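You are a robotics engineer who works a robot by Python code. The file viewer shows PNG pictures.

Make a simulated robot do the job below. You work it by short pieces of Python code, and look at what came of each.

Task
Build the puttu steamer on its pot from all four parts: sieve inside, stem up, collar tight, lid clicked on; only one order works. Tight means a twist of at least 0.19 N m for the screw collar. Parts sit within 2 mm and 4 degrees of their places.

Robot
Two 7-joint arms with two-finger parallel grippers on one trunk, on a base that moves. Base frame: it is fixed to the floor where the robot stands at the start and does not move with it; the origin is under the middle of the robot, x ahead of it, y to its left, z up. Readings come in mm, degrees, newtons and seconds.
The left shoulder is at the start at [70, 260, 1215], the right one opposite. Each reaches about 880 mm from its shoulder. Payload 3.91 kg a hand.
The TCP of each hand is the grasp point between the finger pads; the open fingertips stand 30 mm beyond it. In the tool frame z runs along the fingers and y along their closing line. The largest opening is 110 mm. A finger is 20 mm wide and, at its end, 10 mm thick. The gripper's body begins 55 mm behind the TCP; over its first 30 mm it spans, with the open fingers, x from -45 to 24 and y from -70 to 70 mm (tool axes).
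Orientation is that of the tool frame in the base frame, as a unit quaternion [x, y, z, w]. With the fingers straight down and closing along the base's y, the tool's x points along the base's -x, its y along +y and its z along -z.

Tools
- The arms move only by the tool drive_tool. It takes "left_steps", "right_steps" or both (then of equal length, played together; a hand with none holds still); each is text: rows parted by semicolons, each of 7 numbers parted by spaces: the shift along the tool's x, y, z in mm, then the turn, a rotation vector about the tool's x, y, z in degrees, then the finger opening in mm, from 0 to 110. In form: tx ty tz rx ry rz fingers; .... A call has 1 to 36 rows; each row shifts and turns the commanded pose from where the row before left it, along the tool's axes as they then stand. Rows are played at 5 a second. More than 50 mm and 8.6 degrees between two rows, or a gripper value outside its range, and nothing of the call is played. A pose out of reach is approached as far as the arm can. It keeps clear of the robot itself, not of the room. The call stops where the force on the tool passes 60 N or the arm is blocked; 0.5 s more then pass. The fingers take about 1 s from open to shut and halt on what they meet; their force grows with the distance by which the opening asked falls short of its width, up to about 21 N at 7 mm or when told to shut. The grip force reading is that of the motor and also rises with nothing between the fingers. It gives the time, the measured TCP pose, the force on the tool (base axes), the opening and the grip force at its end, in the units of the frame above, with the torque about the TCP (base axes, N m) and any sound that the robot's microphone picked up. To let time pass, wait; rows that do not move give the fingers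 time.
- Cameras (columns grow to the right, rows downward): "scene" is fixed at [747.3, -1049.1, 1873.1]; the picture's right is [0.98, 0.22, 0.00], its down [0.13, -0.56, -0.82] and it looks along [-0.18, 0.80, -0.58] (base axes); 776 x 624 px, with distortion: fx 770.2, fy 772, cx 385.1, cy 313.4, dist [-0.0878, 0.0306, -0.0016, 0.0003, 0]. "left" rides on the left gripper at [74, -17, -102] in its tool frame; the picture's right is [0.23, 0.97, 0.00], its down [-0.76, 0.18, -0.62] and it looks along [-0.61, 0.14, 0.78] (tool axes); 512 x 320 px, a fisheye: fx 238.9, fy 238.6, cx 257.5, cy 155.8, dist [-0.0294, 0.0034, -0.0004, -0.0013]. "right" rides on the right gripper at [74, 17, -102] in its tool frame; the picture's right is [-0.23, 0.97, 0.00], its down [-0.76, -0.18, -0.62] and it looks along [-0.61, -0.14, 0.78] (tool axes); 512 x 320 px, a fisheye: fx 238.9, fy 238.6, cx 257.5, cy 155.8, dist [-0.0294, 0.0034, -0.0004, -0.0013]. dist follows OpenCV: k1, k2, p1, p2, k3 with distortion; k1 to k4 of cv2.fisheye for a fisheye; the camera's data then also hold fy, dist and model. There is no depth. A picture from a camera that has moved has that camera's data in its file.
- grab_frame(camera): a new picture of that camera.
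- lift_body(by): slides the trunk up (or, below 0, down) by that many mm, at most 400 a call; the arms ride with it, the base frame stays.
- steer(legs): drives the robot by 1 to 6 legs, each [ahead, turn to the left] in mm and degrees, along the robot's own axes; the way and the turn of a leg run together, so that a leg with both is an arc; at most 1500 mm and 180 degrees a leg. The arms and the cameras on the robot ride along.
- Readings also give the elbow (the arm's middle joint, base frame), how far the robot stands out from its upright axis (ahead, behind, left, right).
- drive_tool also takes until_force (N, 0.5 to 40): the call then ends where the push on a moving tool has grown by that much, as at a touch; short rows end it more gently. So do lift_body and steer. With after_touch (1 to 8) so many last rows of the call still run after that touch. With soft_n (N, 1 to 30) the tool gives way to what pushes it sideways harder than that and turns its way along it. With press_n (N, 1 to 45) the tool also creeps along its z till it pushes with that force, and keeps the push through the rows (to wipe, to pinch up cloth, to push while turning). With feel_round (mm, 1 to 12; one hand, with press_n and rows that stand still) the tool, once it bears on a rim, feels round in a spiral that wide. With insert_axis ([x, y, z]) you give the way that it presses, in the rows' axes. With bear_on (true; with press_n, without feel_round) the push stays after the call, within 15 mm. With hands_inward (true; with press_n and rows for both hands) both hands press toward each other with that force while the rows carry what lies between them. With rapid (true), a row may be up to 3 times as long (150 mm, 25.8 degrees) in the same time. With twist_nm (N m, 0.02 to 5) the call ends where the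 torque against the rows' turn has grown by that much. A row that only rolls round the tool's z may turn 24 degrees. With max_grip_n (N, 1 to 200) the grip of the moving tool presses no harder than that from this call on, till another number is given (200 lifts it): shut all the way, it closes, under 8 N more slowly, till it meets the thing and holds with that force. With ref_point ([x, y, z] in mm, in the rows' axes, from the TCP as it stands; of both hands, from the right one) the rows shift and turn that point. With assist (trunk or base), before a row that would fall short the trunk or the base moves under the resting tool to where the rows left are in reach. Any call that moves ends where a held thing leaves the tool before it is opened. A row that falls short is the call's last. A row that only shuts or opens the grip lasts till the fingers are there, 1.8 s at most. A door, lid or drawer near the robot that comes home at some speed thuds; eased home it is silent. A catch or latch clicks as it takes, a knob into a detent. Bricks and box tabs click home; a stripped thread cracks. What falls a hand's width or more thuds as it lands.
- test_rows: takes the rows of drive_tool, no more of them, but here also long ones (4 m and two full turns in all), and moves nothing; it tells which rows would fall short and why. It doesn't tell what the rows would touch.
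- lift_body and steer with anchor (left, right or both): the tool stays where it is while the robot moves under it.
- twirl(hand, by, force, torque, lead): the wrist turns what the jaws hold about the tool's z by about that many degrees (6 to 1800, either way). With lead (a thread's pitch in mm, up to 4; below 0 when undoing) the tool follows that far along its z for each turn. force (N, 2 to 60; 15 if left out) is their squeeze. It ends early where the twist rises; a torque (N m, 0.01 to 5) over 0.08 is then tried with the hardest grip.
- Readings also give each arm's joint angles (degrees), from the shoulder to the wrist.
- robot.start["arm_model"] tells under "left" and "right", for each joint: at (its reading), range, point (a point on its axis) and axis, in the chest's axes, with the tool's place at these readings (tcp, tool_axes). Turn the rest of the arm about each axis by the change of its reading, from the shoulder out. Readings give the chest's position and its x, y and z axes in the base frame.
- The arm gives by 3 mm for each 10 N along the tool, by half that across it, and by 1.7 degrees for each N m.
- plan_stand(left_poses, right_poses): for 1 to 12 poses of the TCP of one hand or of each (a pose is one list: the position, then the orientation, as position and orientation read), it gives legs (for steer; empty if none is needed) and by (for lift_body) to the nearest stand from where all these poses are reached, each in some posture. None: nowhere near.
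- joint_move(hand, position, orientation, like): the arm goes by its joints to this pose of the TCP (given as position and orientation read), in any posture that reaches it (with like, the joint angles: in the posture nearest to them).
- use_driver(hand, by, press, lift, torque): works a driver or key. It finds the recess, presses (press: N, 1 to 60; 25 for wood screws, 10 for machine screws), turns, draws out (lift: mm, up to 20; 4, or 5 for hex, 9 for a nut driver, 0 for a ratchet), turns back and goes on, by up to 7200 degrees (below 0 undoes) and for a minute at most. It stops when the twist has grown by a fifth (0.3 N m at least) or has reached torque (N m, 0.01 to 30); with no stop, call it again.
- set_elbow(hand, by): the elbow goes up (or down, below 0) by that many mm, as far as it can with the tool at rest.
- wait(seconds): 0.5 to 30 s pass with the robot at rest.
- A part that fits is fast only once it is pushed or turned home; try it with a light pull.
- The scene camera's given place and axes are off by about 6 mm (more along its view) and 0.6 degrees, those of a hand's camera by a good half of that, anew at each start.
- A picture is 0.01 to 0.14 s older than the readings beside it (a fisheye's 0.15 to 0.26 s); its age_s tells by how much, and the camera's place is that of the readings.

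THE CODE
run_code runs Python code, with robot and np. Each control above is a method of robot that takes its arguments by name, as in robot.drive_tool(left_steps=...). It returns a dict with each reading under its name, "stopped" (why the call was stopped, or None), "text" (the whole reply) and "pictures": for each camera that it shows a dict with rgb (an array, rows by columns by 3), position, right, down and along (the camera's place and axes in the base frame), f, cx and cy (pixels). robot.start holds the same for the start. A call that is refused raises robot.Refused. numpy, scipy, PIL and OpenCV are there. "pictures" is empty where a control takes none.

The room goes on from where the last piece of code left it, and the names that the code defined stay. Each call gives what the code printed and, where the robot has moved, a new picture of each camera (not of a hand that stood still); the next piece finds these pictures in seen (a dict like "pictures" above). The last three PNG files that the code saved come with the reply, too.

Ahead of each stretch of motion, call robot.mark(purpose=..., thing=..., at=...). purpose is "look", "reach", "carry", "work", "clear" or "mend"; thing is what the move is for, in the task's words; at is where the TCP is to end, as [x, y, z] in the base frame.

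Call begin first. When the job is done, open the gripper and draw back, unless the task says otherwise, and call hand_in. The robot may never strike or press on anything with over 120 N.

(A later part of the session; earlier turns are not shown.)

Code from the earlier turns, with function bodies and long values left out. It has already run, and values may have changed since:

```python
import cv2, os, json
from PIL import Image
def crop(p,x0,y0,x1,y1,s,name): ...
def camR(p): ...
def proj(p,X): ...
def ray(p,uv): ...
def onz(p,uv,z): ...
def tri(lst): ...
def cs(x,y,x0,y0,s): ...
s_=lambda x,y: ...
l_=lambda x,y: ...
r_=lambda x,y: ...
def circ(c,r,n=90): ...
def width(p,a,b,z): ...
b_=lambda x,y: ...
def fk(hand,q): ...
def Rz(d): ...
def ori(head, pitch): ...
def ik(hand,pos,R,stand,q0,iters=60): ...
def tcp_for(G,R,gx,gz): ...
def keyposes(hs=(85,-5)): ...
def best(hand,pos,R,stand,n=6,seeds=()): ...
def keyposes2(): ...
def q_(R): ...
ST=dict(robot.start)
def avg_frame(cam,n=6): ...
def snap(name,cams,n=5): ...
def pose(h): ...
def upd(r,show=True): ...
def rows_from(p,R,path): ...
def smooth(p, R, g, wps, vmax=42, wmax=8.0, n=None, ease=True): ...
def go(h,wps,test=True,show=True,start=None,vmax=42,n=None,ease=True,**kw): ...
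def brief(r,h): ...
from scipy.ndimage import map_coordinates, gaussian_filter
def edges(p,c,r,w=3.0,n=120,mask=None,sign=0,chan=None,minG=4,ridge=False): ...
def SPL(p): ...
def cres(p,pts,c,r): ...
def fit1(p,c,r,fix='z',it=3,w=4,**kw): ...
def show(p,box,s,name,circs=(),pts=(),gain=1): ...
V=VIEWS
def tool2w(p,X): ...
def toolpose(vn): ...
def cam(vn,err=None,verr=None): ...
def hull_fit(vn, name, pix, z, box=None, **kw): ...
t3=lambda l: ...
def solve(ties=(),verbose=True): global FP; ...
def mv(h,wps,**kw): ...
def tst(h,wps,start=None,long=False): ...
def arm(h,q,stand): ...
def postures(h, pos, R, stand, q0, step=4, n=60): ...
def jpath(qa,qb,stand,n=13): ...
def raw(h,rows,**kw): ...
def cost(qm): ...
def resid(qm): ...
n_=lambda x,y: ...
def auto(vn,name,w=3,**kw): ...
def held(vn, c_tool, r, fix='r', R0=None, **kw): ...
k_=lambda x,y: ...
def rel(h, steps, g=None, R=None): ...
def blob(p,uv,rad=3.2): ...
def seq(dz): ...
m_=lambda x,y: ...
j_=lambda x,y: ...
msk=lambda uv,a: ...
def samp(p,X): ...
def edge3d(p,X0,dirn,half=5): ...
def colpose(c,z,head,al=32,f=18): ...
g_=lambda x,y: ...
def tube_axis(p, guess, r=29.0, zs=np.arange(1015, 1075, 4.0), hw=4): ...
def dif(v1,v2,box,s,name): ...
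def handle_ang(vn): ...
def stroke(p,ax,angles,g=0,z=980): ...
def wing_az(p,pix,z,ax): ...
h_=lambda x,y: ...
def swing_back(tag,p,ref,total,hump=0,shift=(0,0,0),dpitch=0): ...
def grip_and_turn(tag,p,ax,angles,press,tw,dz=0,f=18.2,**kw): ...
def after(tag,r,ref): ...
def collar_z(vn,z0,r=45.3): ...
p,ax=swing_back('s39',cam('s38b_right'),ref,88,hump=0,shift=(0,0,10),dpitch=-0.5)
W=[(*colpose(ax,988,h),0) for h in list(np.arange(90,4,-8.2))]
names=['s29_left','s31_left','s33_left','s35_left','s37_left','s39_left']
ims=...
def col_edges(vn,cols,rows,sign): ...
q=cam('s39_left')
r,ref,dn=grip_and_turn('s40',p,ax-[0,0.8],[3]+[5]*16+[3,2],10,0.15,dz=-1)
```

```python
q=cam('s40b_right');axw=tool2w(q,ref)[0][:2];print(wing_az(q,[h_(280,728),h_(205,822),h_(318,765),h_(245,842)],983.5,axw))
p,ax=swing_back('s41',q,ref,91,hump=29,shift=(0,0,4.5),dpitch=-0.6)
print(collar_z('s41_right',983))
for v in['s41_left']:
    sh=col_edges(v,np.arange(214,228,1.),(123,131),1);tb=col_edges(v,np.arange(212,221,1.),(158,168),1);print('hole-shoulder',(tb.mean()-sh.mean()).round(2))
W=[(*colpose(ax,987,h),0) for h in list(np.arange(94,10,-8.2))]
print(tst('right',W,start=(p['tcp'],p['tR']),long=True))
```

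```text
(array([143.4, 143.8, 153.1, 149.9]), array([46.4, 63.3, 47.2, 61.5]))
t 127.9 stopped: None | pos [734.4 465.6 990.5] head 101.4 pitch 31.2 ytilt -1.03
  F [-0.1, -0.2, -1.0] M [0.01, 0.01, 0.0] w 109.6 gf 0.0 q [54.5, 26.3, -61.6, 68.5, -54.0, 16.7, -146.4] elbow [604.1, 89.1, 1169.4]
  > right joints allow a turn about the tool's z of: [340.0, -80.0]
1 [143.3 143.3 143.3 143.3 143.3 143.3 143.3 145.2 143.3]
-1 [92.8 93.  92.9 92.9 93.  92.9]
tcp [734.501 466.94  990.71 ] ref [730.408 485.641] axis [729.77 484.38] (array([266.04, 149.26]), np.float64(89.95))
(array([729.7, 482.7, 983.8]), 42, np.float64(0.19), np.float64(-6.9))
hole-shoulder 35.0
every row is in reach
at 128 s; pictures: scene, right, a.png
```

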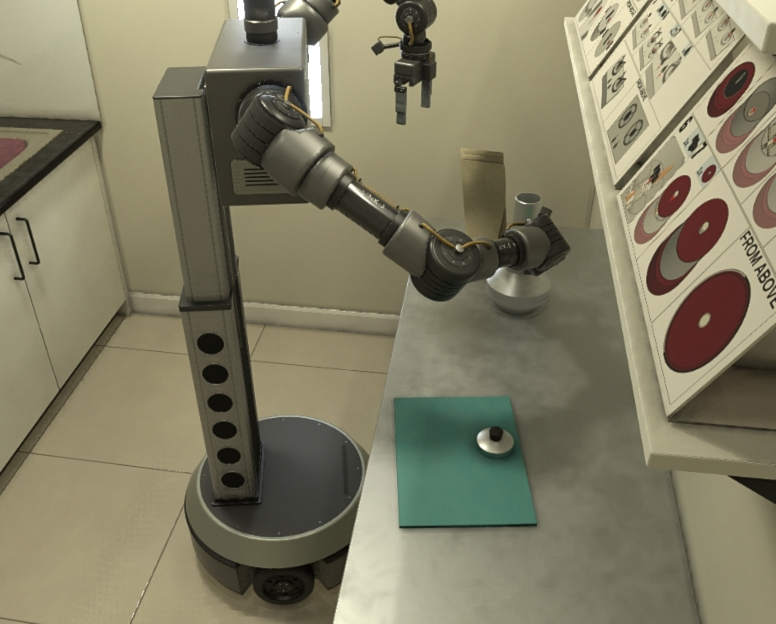

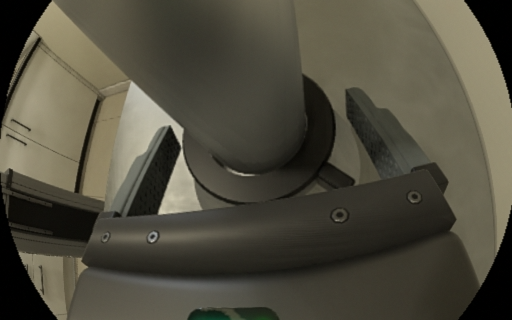

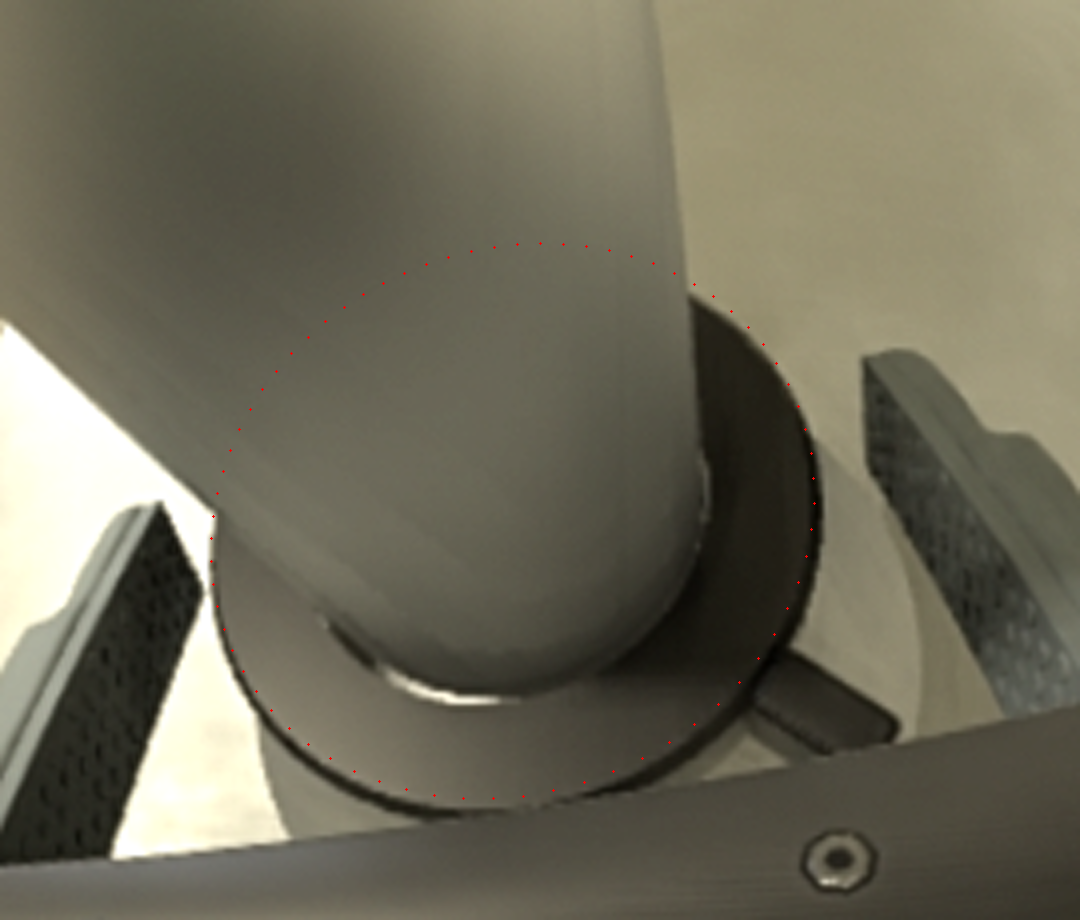

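```python
r=upd(robot.set_elbow(hand='right',by=60),False);brief(r,'right')
snap('s42',['right'],3);p=cam('s42_right');ax=tube_axis(p,ax,zs=np.arange(1034,1070,4.),hw=6)[1][1];cz=collar_z('s42_right',983);print(ax,cz)
r,ref,dn=grip_and_turn('s43',p,ax-[0,0.6],[3]+[5]*17+[2],10,0.15,dz=-4.8-cz[3] if False else (cz[3]+4.8))
```

```text
t 129.2 stopped: None | pos [734.8 466.1 990.3] head 101.5 pitch 31.1 ytilt -1.17
  F [0.7, 0.4, 0.5] M [0.0, -0.01, 0.02] w 109.6 gf 0.1 q [67.5, 30.2, -93.6, 74.0, -26.3, 26.3, -127.4] elbow [629.0, 75.7, 1228.5]
1 [145.6 143.9 143.9 143.9 143.9 143.9 143.9 144.  144. ]
-1 [92.9 93.  93.  93.  92.9 92.9]
[730.23 484.17] (array([730.2, 482.4, 984.6]), 37, np.float64(0.11), np.float64(-6.0))
centre by [-1.005 -1.701 -1.2  ]
t 130.2 stopped: None | pos [732.3 465.3 987.8] head 101.6 pitch 31.1 ytilt -0.18
  F [-1.2, -0.6, 0.2] M [0.02, 0.01, -0.02] w 91.5 gf 21.0 q [67.0, 30.7, -93.5, 74.8, -25.8, 25.5, -128.2] elbow [629.4, 73.8, 1225.7]
  > right joints allow a turn about the tool's z of: [340.0, -70.0]
1 [140.4 140.4 140.5 140.4 140.4 140.4 140.4 140.4 140.4]
-1 [90.  89.9 89.9 90.  90.  90.1]
axis [729.71 484.82] expected [729.41  484.024]
t 134.4 stopped: None | pos [711.9 478.9 986.8] head 11.2 pitch 30.5 ytilt -0.20
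  F [1.4, -1.1, 11.0] M [-0.03, -0.21, -0.03] w 91.5 gf 20.3 q [59.5, 12.3, -114.2, 95.5, 60.0, -86.5, -123.1] elbow [601.3, 179.9, 1160.7]
  > right joints allow a turn about the tool's z of: [250.0, -210.0]
tcp [712.399 479.735 986.681] axis [731.097 483.452 973.885] twist about axis -0.004 handle (array([266.11, 149.64]), np.float64(89.52))
at 134 s; pictures: scene, right, a.png, c.png
```

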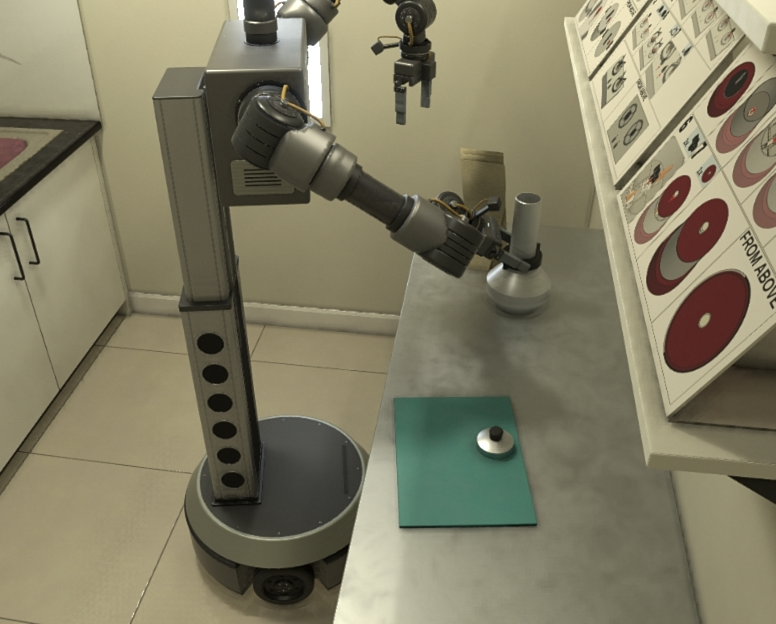

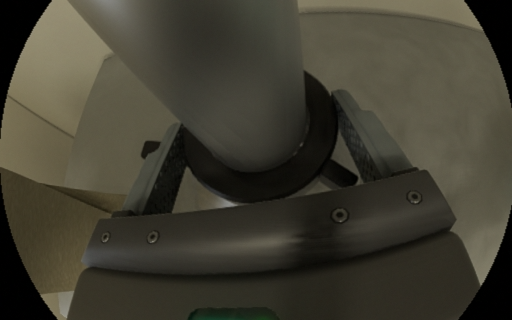

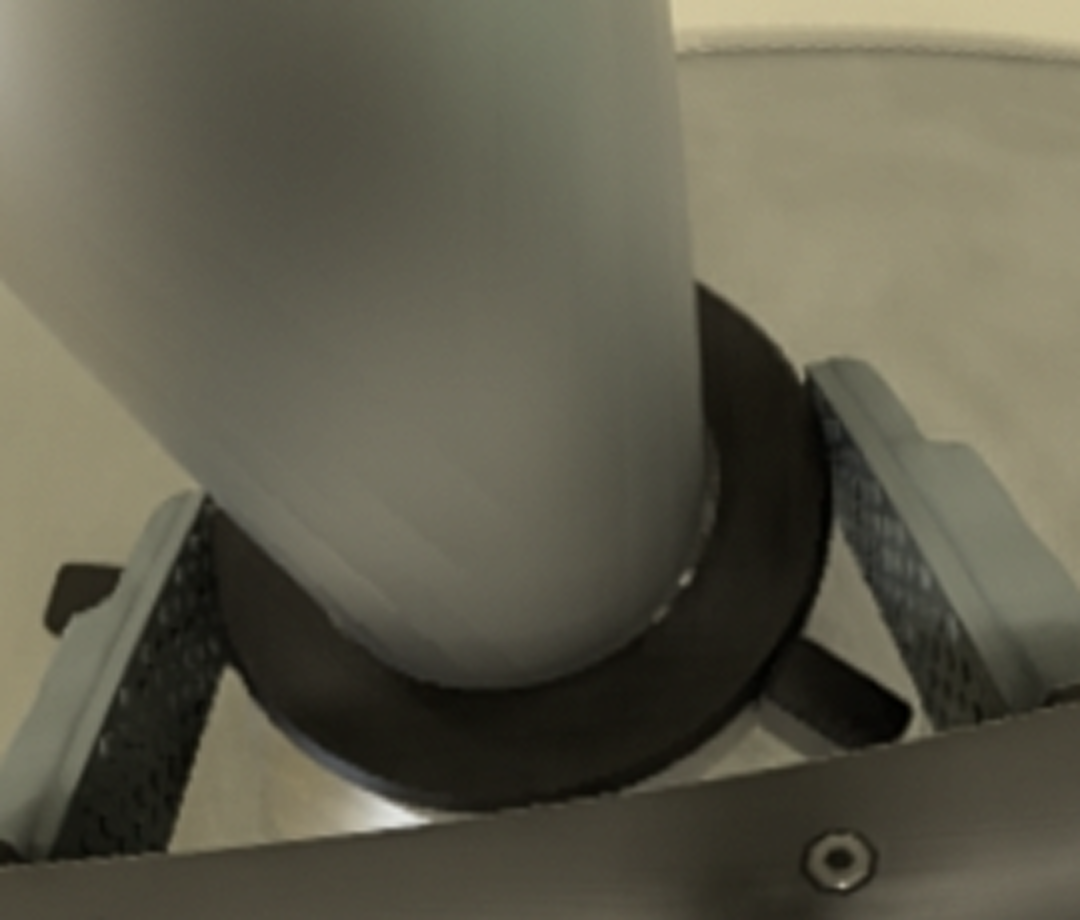

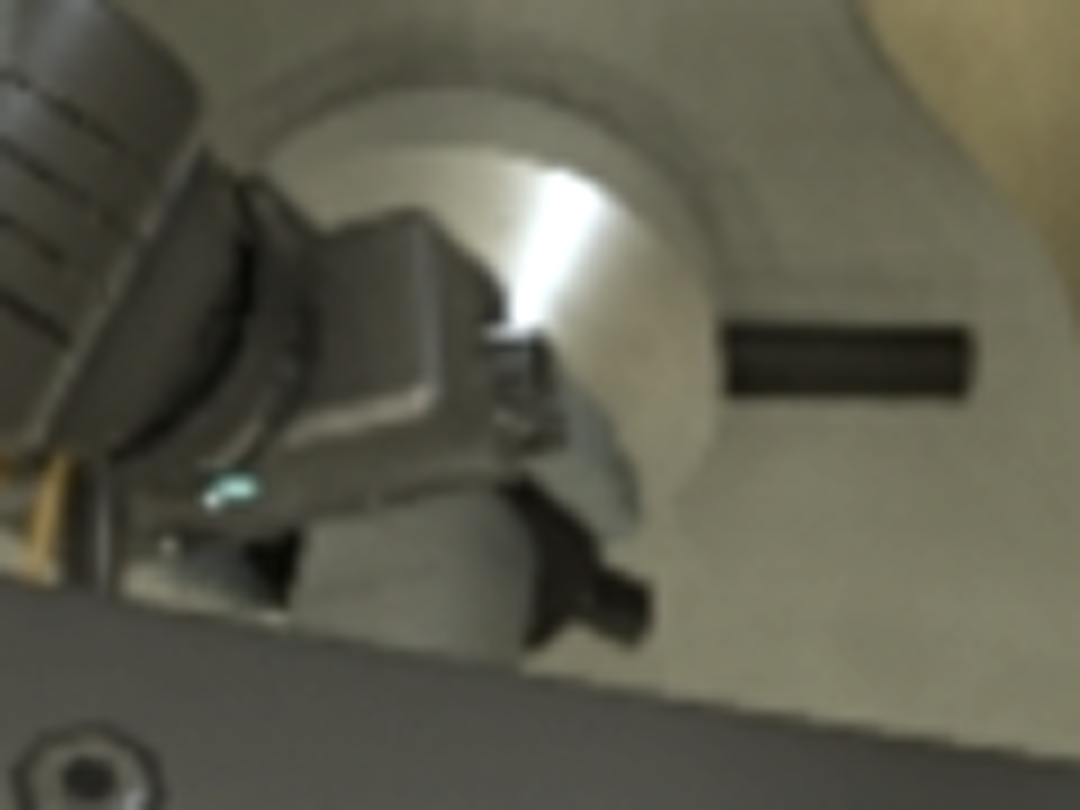

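```python
def hs(v):
    sh=col_edges(v,np.arange(214,228,1.),(123,131),1);tb=col_edges(v,np.arange(212,221,1.),(157,168),1);return (tb.mean()-sh.mean()).round(2)
p,ax=swing_back('s44',cam('s43b_right'),ref,89,hump=0,shift=(0,0,3.5),dpitch=-0.3)
cz=collar_z('s44_right',982);print(cz,'hole-shoulder',hs('s44_left'))
if np.linalg.norm(ax-tool2w(p,ref)[0][:2])<4.5 and ST['stopped'] is None and -9<cz[3]<1:
    os.replace('a.png','b.png')
    r,ref,dn=grip_and_turn('s45',p,ax-[0,0.6],[3]+[5]*17+[2],11,0.15,dz=cz[3]+4.8)
```

```text
t 138.6 stopped: None | pos [732.7 464.9 987.5] head 100.5 pitch 30.8 ytilt -0.50
  F [-0.2, -0.5, 0.5] M [-0.01, 0.0, -0.01] w 109.8 gf 0.0 q [63.7, 30.9, -86.4, 74.7, -31.3, 23.5, -131.4] elbow [622.8, 64.8, 1210.7]
  > right joints allow a turn about the tool's z of: [340.0, -80.0]
1 [139.5 139.6 139.6 139.6 139.6 139.6 139.6 139.5 139.6]
-1 [85.9 90.4 90.3 90.3 90.3]
tcp [733.66  465.58  987.684] ref [730.142 484.239] axis [730.04 484.85] (array([265.44, 149.51]), np.float64(89.64))
(array([730.1, 483.2, 983.2]), 44, np.float64(0.11), np.float64(-4.4)) hole-shoulder 34.9
centre by [-0.313  0.773  0.4  ]
t 139.6 stopped: None | pos [732.  463.5 987. ] head 100.5 pitch 30.9 ytilt -0.58
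  F [2.6, 0.9, 1.7] M [-0.01, -0.01, -0.02] w 91.4 gf 20.6 q [63.6, 30.9, -86.4, 74.9, -31.2, 23.2, -131.2] elbow [622.8, 64.8, 1210.7]
  > right joints allow a turn about the tool's z of: [340.0, -70.0]
1 [139.8 139.8 139.8 139.8 139.8 139.8 139.8 139.7 139.8]
-1 [89.7 89.7 89.7 89.7 89.6]
axis [729.72 483.04] expected [729.317 482.593]
t 143.9 stopped: None | pos [712.2 478.3 986.2] head 10.9 pitch 29.8 ytilt -0.56
  F [0.6, -2.6, 12.6] M [-0.01, -0.2, 0.02] w 91.4 gf 20.9 q [57.0, 9.3, -114.4, 91.8, 77.7, -85.4, -139.6] elbow [585.0, 199.3, 1144.6]
  > right joints allow a turn about the tool's z of: [320.0, -180.0]
tcp [711.902 478.791 986.898] axis [730.384 482.307 974.25 ] twist about axis 0.07 handle (array([265.83, 149.76]), np.float64(88.94))
at 144 s; pictures: scene, b.png, a.png, c.png
```

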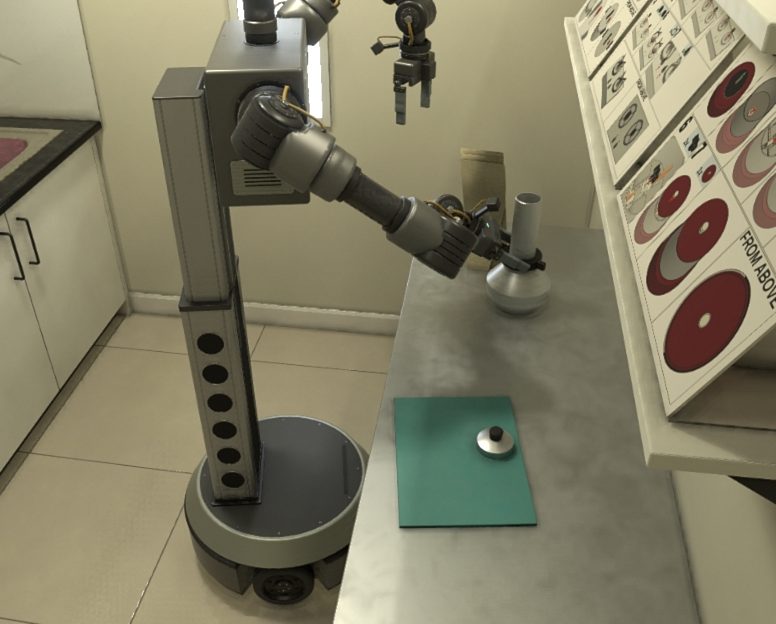

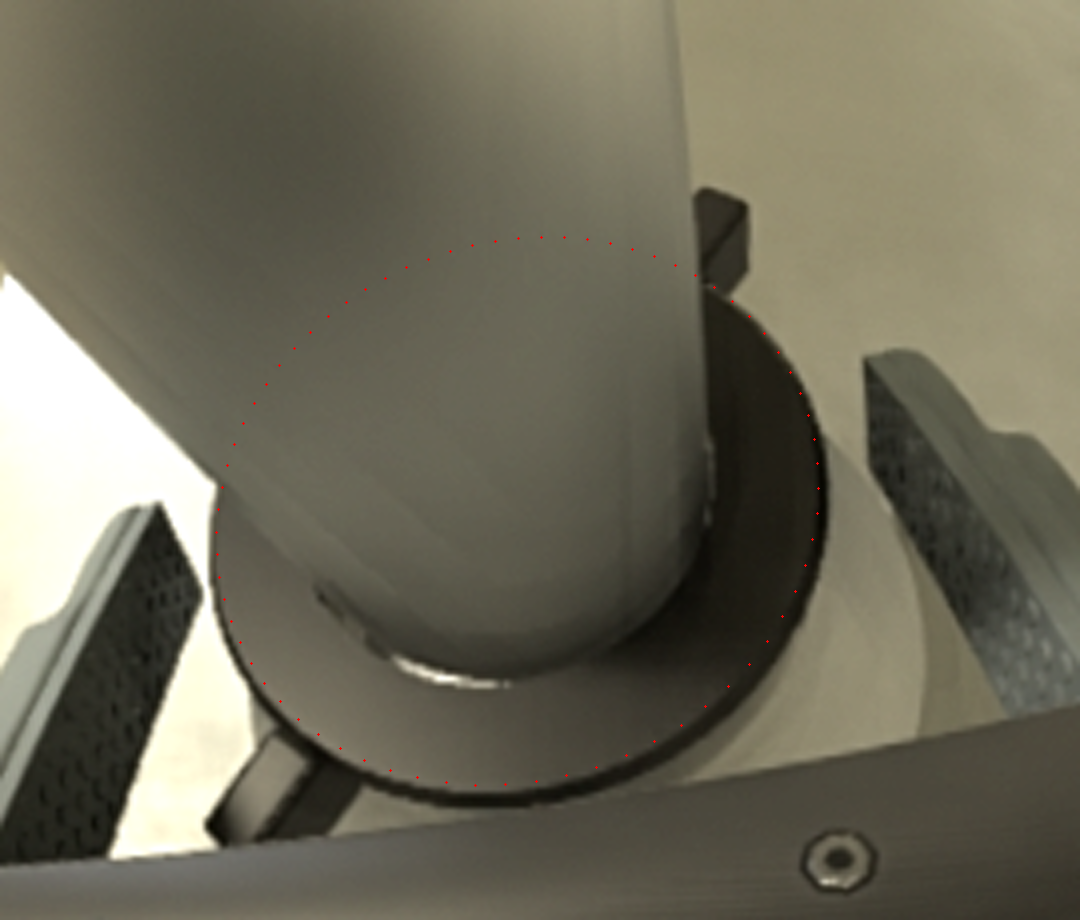

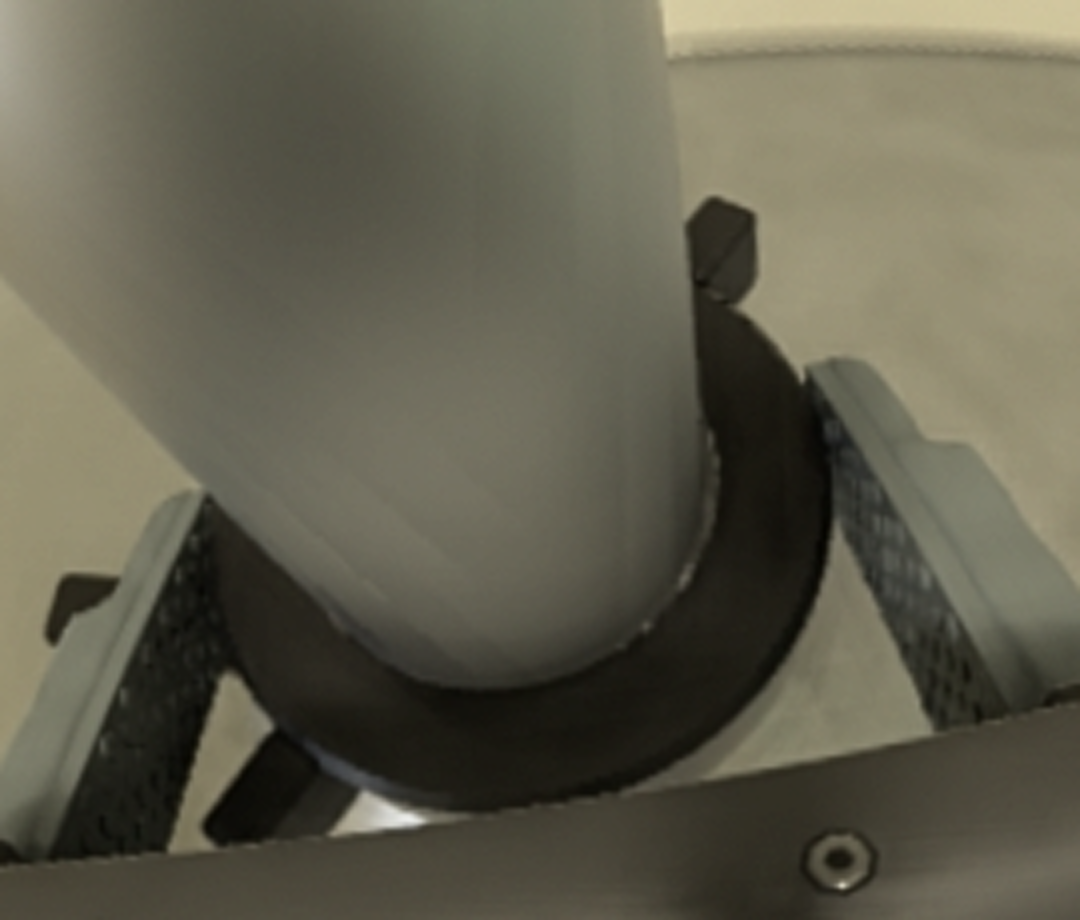

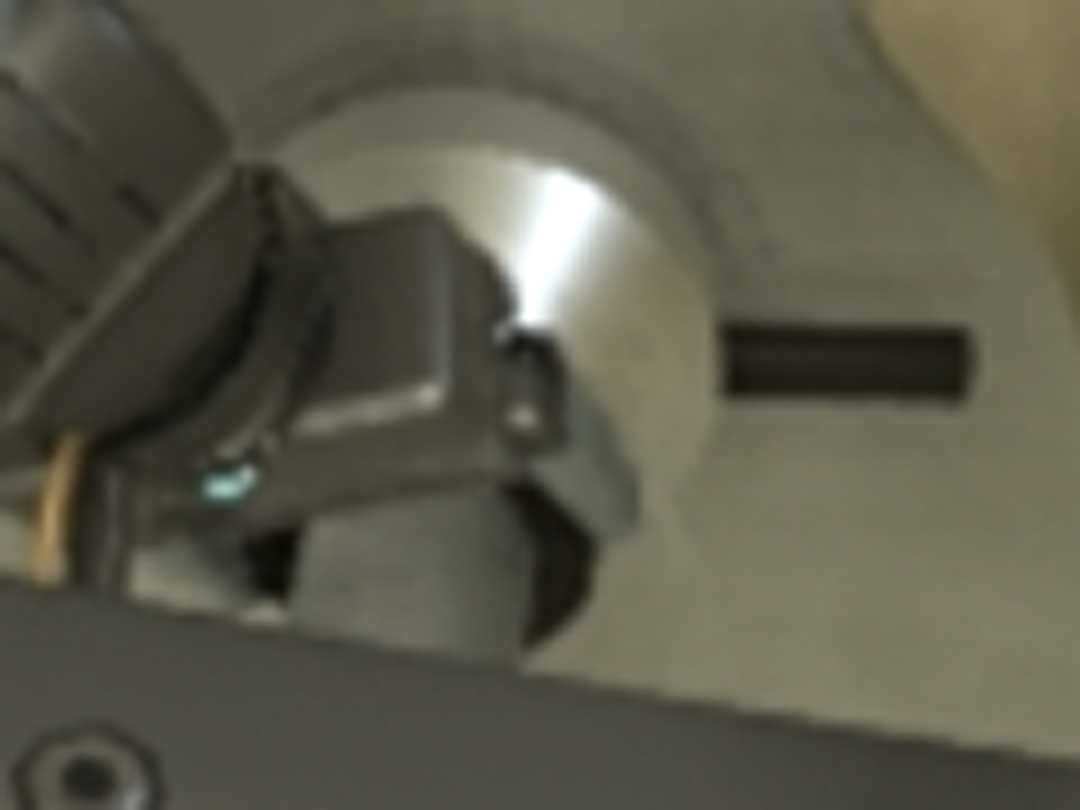

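```python
p,ax=swing_back('s46',cam('s45b_right'),ref,91,hump=29,shift=(0,0,3.5),dpitch=-0.9)
cz=collar_z('s46_right',982);print(cz,'hole-shoulder',hs('s46_left'))
if np.linalg.norm(ax-tool2w(p,ref)[0][:2])<4.5 and ST['stopped'] is None and -9<cz[3]<1:
    os.replace('a.png','b.png')
    r,ref,dn=grip_and_turn('s47',p,ax-[0,0.6],[3]+[4]*20+[3,2],12,0.15,dz=cz[3]+4.8)
```

```text
t 147.4 stopped: None | pos [730.9 466.2 986.8] head 101.8 pitch 30.4 ytilt -1.60
  F [-0.2, 0.4, 0.4] M [0.0, 0.01, -0.01] w 109.9 gf 0.1 q [59.0, 28.8, -74.7, 71.1, -42.8, 22.5, -138.8] elbow [614.7, 78.9, 1186.5]
  > right joints allow a turn about the tool's z of: [340.0, -80.0]
1 [142.1 142.1 142.1 142.1 142.1 142.1 142.  142.  142. ]
-1 [92.  91.9 91.8 92.  92. ]
tcp [731.98  467.254 987.305] ref [727.958 485.471] axis [729.58 484.72] (array([265.75, 149.58]), np.float64(88.97))
(array([729.5, 482.7, 979.5]), 38, np.float64(0.11), np.float64(-7.8)) hole-shoulder 34.77
centre by [ 1.306 -0.953 -3.   ]
t 148.5 stopped: None | pos [733.7 464.8 984.3] head 101.9 pitch 30.9 ytilt -0.32
  F [-1.7, -0.9, 0.4] M [-0.01, -0.03, 0.05] w 91.7 gf 20.9 q [59.0, 28.8, -75.2, 70.7, -42.2, 22.1, -140.0] elbow [613.8, 81.4, 1188.5]
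  > right joints allow a turn about the tool's z of: [340.0, -70.0]
1 [141.1 141.1 141.1 141.  141.  141.1 141.  141.  141. ]
-1 [90.5 90.4 90.5 90.5 90.6]
axis [730.44 483.37] expected [729.945 483.131]
t 149.9 stopped: stopped in row 3 (right hand): the torque grew by the amount asked; the commanded pose is now the measured one | pos [732.4 465.5 981.2] head 94.0 pitch 30.1 ytilt -0.24
  F [-1.3, -1.7, 1.3] M [-0.02, 0.06, 0.07] w 91.7 gf 20.1 q [54.4, 31.4, -71.3, 78.2, -37.1, 13.0, -134.5] elbow [600.0, 57.1, 1170.0]
  > right joints allow a turn about the tool's z of: [330.0, -80.0]
  > stopped in row 3 (right hand): the torque grew by the amount asked; the commanded pose is now the measured one
tcp [732.603 466.489 982.795] axis [731.382 484.944 970.036] twist about axis 0.044 handle (array([266.15, 150.18]), np.float64(88.31))
at 150 s; pictures: scene, right, b.png, a.png, c.png
```

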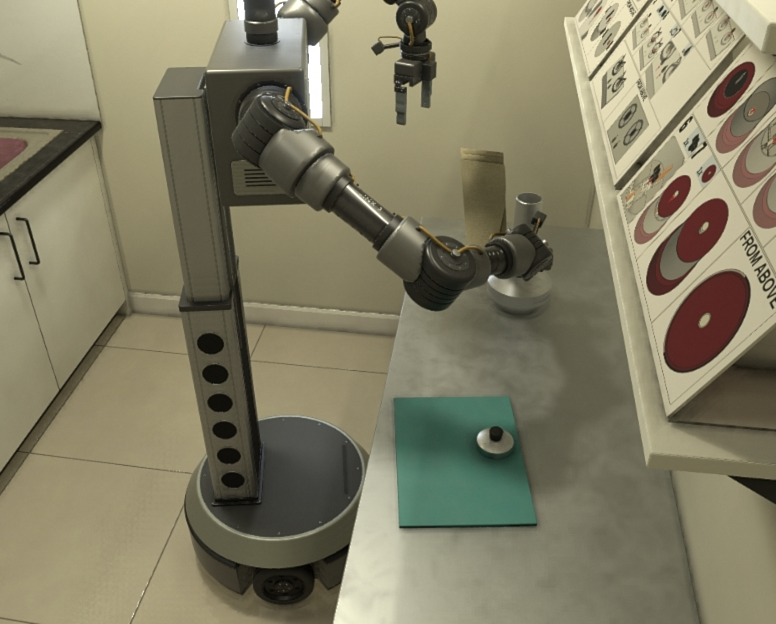

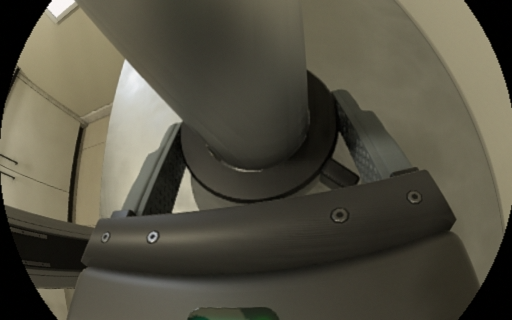

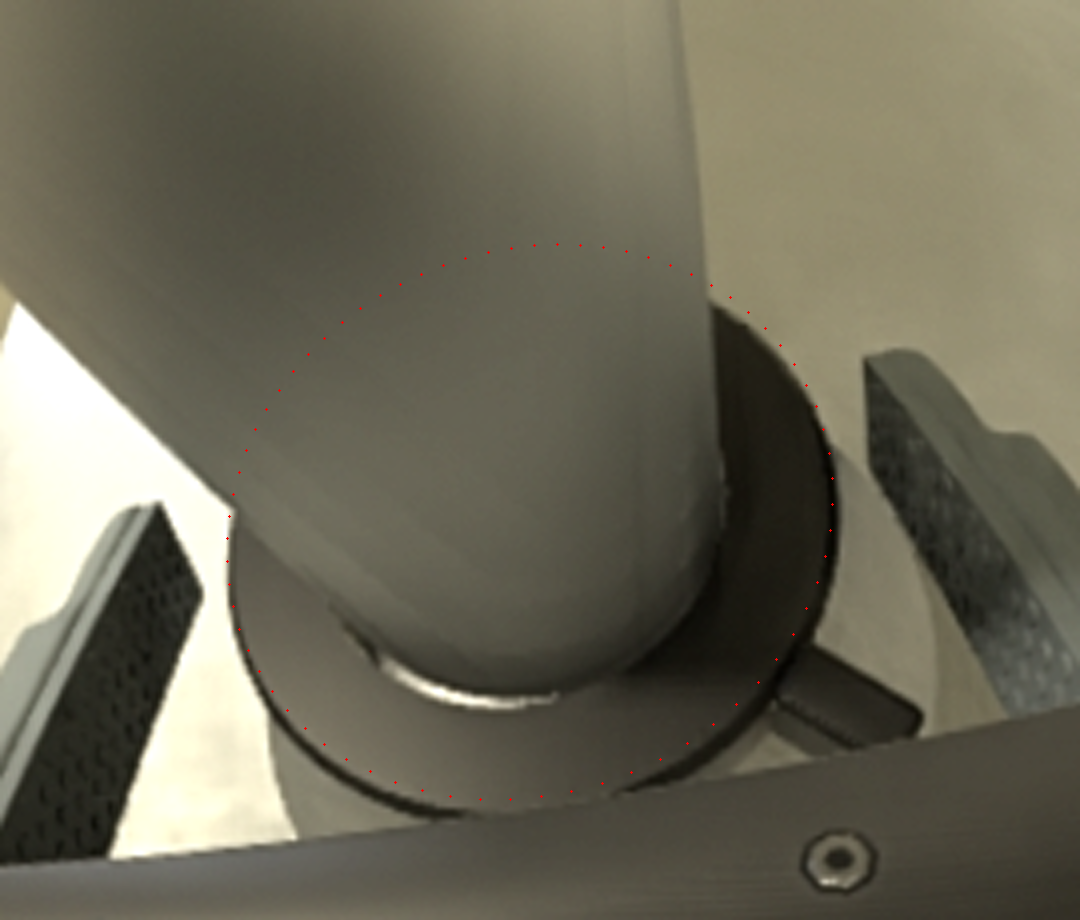

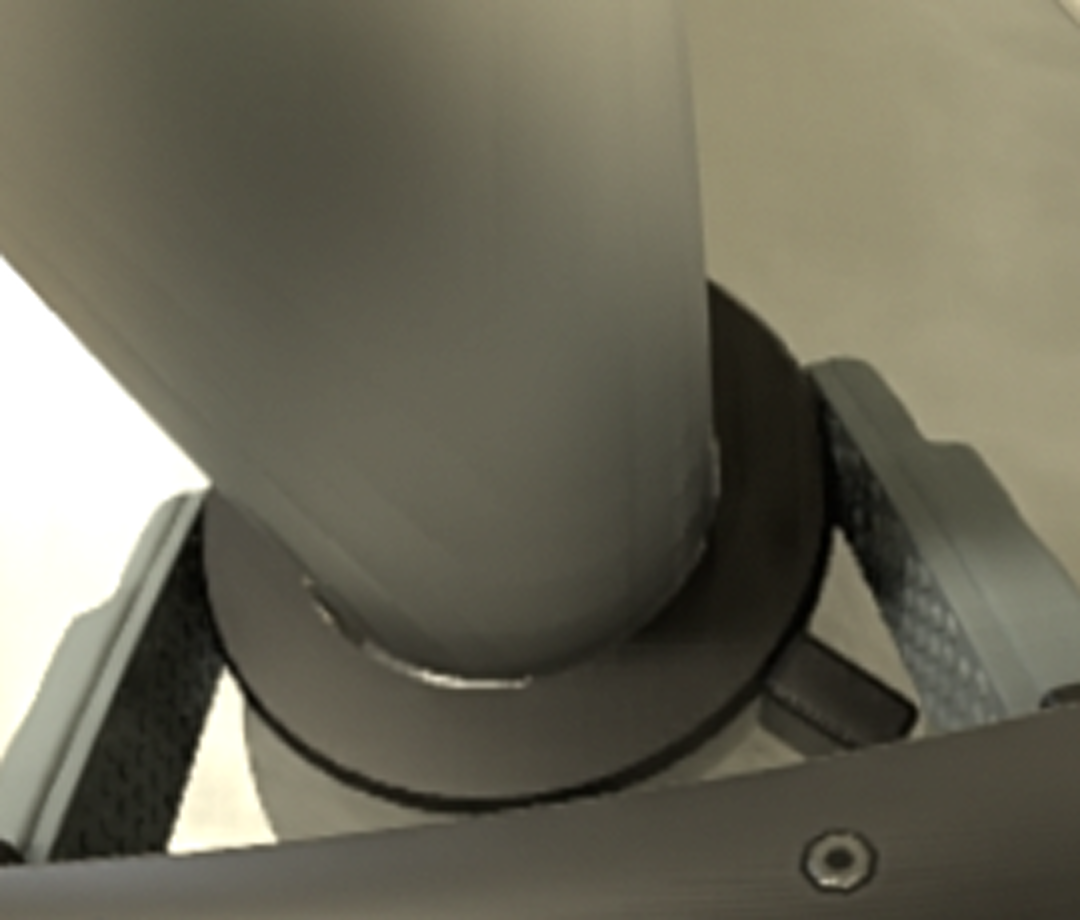

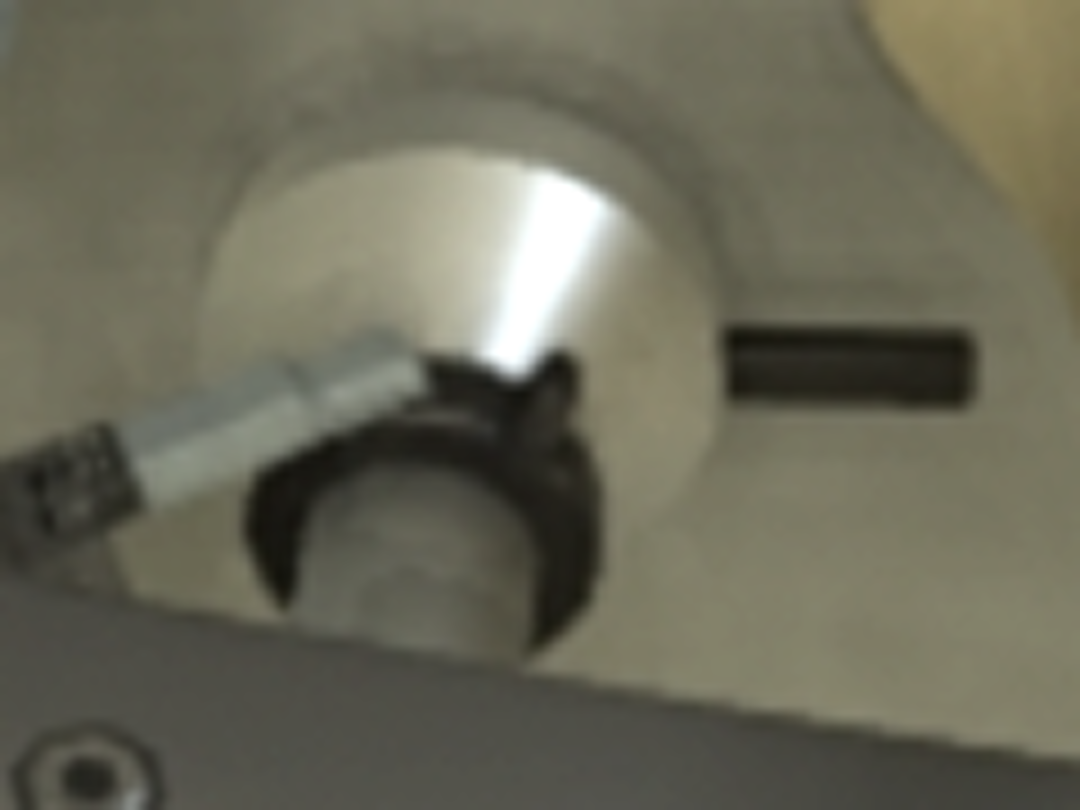

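```python
def twist(r,ref):
    pp,RR=pose('right');F=np.array(r['right_contact_force']);M=np.array(r['right_moment'])
    return (M+np.cross(-(RR@np.array(ref))/1000,F))[2].round(3)
q=cam('s47b_right');a=tube_axis(q,tool2w(q,ref)[0],zs=np.arange(1030,1066,4.),hw=5)[1][1]
rows,ref,dn=stroke(q,a,[0,0,1,1,1,1,1,1,0,0],z=q['tcp'][2]-13);print(ref)
r=raw('right',rows,ref_point=ref,press_n=15,insert_axis=dn,twist_nm=0.33)
print('twist',twist(r,ref));after('s48',r,ref)
```

```text
1 [132.3 132.2 132.2 132.2 132.2 132.3 132.3 132.2 132.2]
-1 [83. 83. 83. 83. 83.]
[-1.94, 0.33, 22.56]
t 153.2 stopped: None | pos [729.8 465.  981.9] head 88.8 pitch 29.3 ytilt -0.22
  F [-3.2, -2.2, 14.8] M [0.31, 0.1, 0.35] w 91.7 gf 20.4 q [51.4, 32.4, -69.4, 81.9, -33.4, 7.4, -131.7] elbow [590.1, 47.4, 1159.5]
  > right joints allow a turn about the tool's z of: [340.0, -80.0]
twist 0.292
tcp [730.439 465.769 982.834] axis [731.144 484.496 970.121] twist about axis 0.292 handle (array([266.41, 149.92]), np.float64(89.4))
at 153 s; pictures: scene, right, a.png, c.png
```

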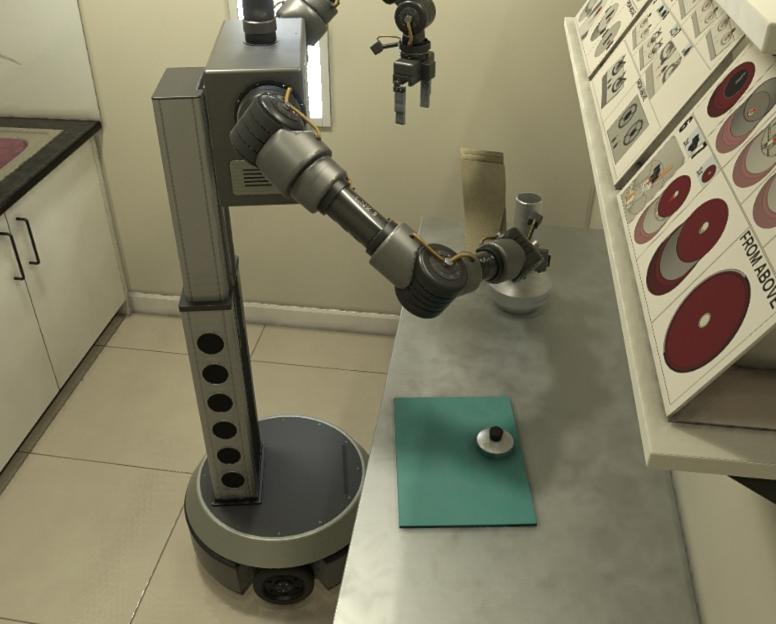

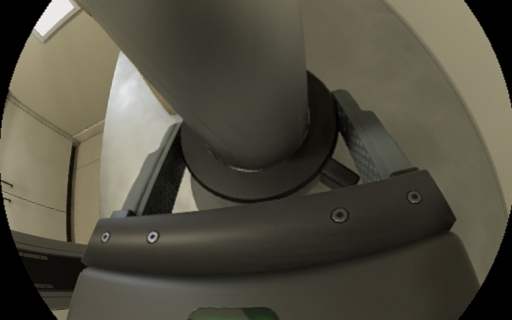

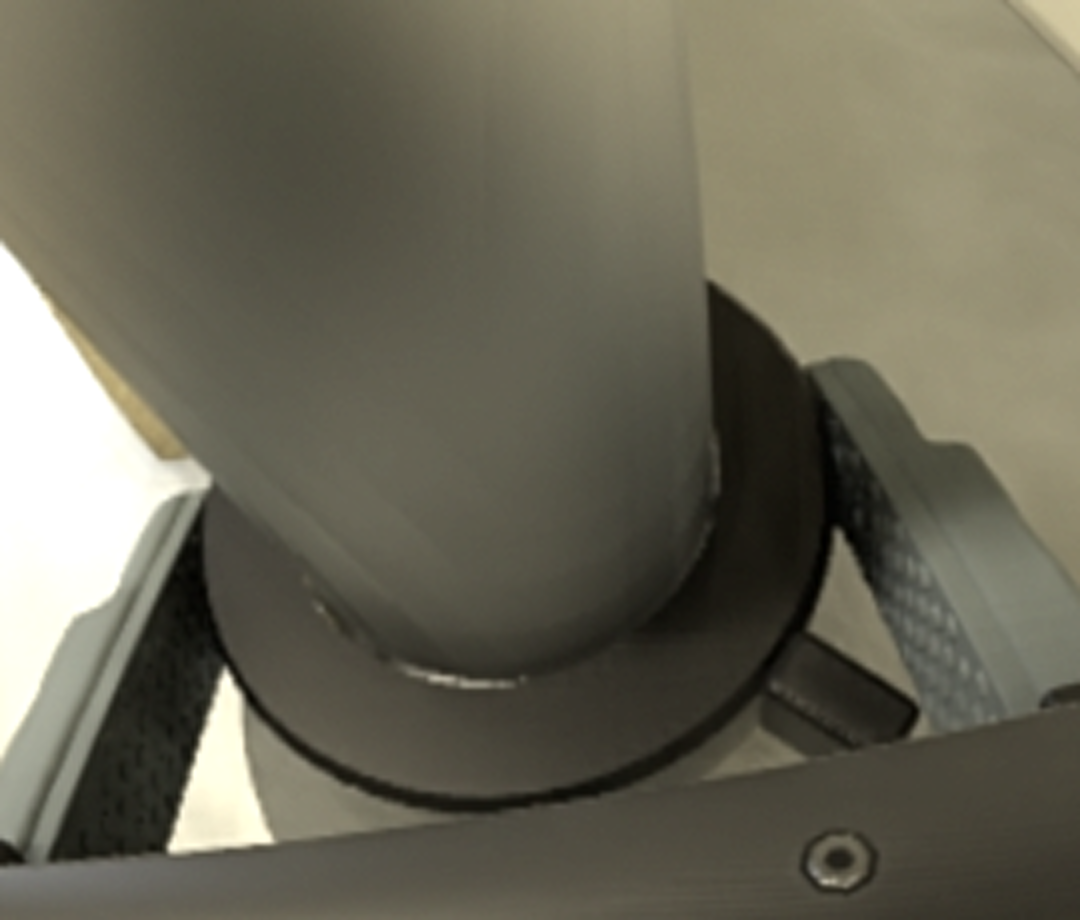

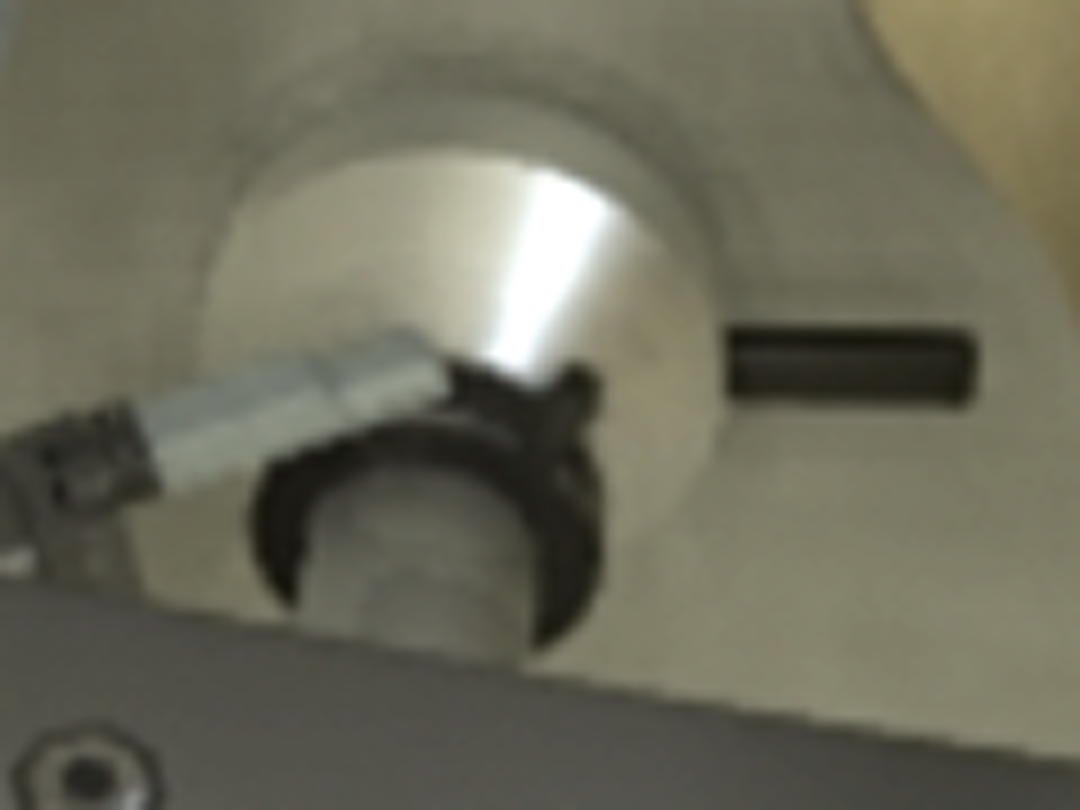

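```python
q=cam('s48_right')
rows,ref,dn=stroke(q,tool2w(q,ref)[0][:2],[1,1,1,0,0,0],z=q['tcp'][2]-13)
r=raw('right',rows,ref_point=ref,press_n=15,insert_axis=dn,twist_nm=0.15)
print('twist',twist(r,ref));after('s49',r,ref);print(r['text'])
```

```text
t 154.6 stopped: None | pos [729. 465. 983.] head 85.6 pitch 29.3 ytilt -0.22
  F [-2.0, -2.7, 14.4] M [0.28, 0.08, 0.36] w 91.7 gf 21.1 q [49.9, 32.9, -68.5, 84.4, -31.6, 3.5, -130.0] elbow [580.4, 41.9, 1156.4]
  > right joints allow a turn about the tool's z of: [330.0, -80.0]
twist 0.327
tcp [729.674 465.844 982.651] axis [731.399 484.485 969.624] twist about axis 0.327 handle (array([266.49, 150.15]), np.float64(89.0))
time: 154.6
left_position: [451.4, 589.9, 1271.6]
left_orientation: [0.142, 0.99, 0.0, 0.0]
left_contact_force: [0.1, -0.7, 0.6]
left_mean force: [0.38, -0.4, 0.13]
left_moment: [-0.02, 0.02, -0.02]
left_grip_width: 110.0
left_grip_force: 0.2
left_joint angles: [133.2, 19.4, -104.3, 132.2, -62.1, 30.5, 172.3]
left_elbow: [364.5, 813.5, 1605.7]
right_position: [729.0, 465.0, 983.0]
right_orientation: [0.634, 0.586, 0.37, -0.345]
right_contact_force: [-2.0, -2.7, 14.4]
right_mean force: [-2.62, -3.1, 14.76]
right_moment: [0.28, 0.08, 0.36]
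right_grip_width: 91.7
right_grip_force: 21.1
right_joint angles: [49.9, 32.9, -68.5, 84.4, -31.6, 3.5, -130.0]
right_elbow: [580.4, 41.9, 1156.4]
right joints allow a turn about the tool's z of: [330.0, -80.0]
trunk travel left (down, up): [-871.0, 69.0]
robot x, y, heading: [139.6, 372.2, 16.6]
stands out: [656.0, 284.0, 431.0, 523.0]
chest position: [136.9, 369.3, 1359.9]
chest axes: [[0.9582, 0.2861, 0.0019], [-0.2861, 0.9582, 0.0002], [-0.0017, -0.0007, 1.0]]
at 155 s; pictures: scene, right, a.png, c.png
```

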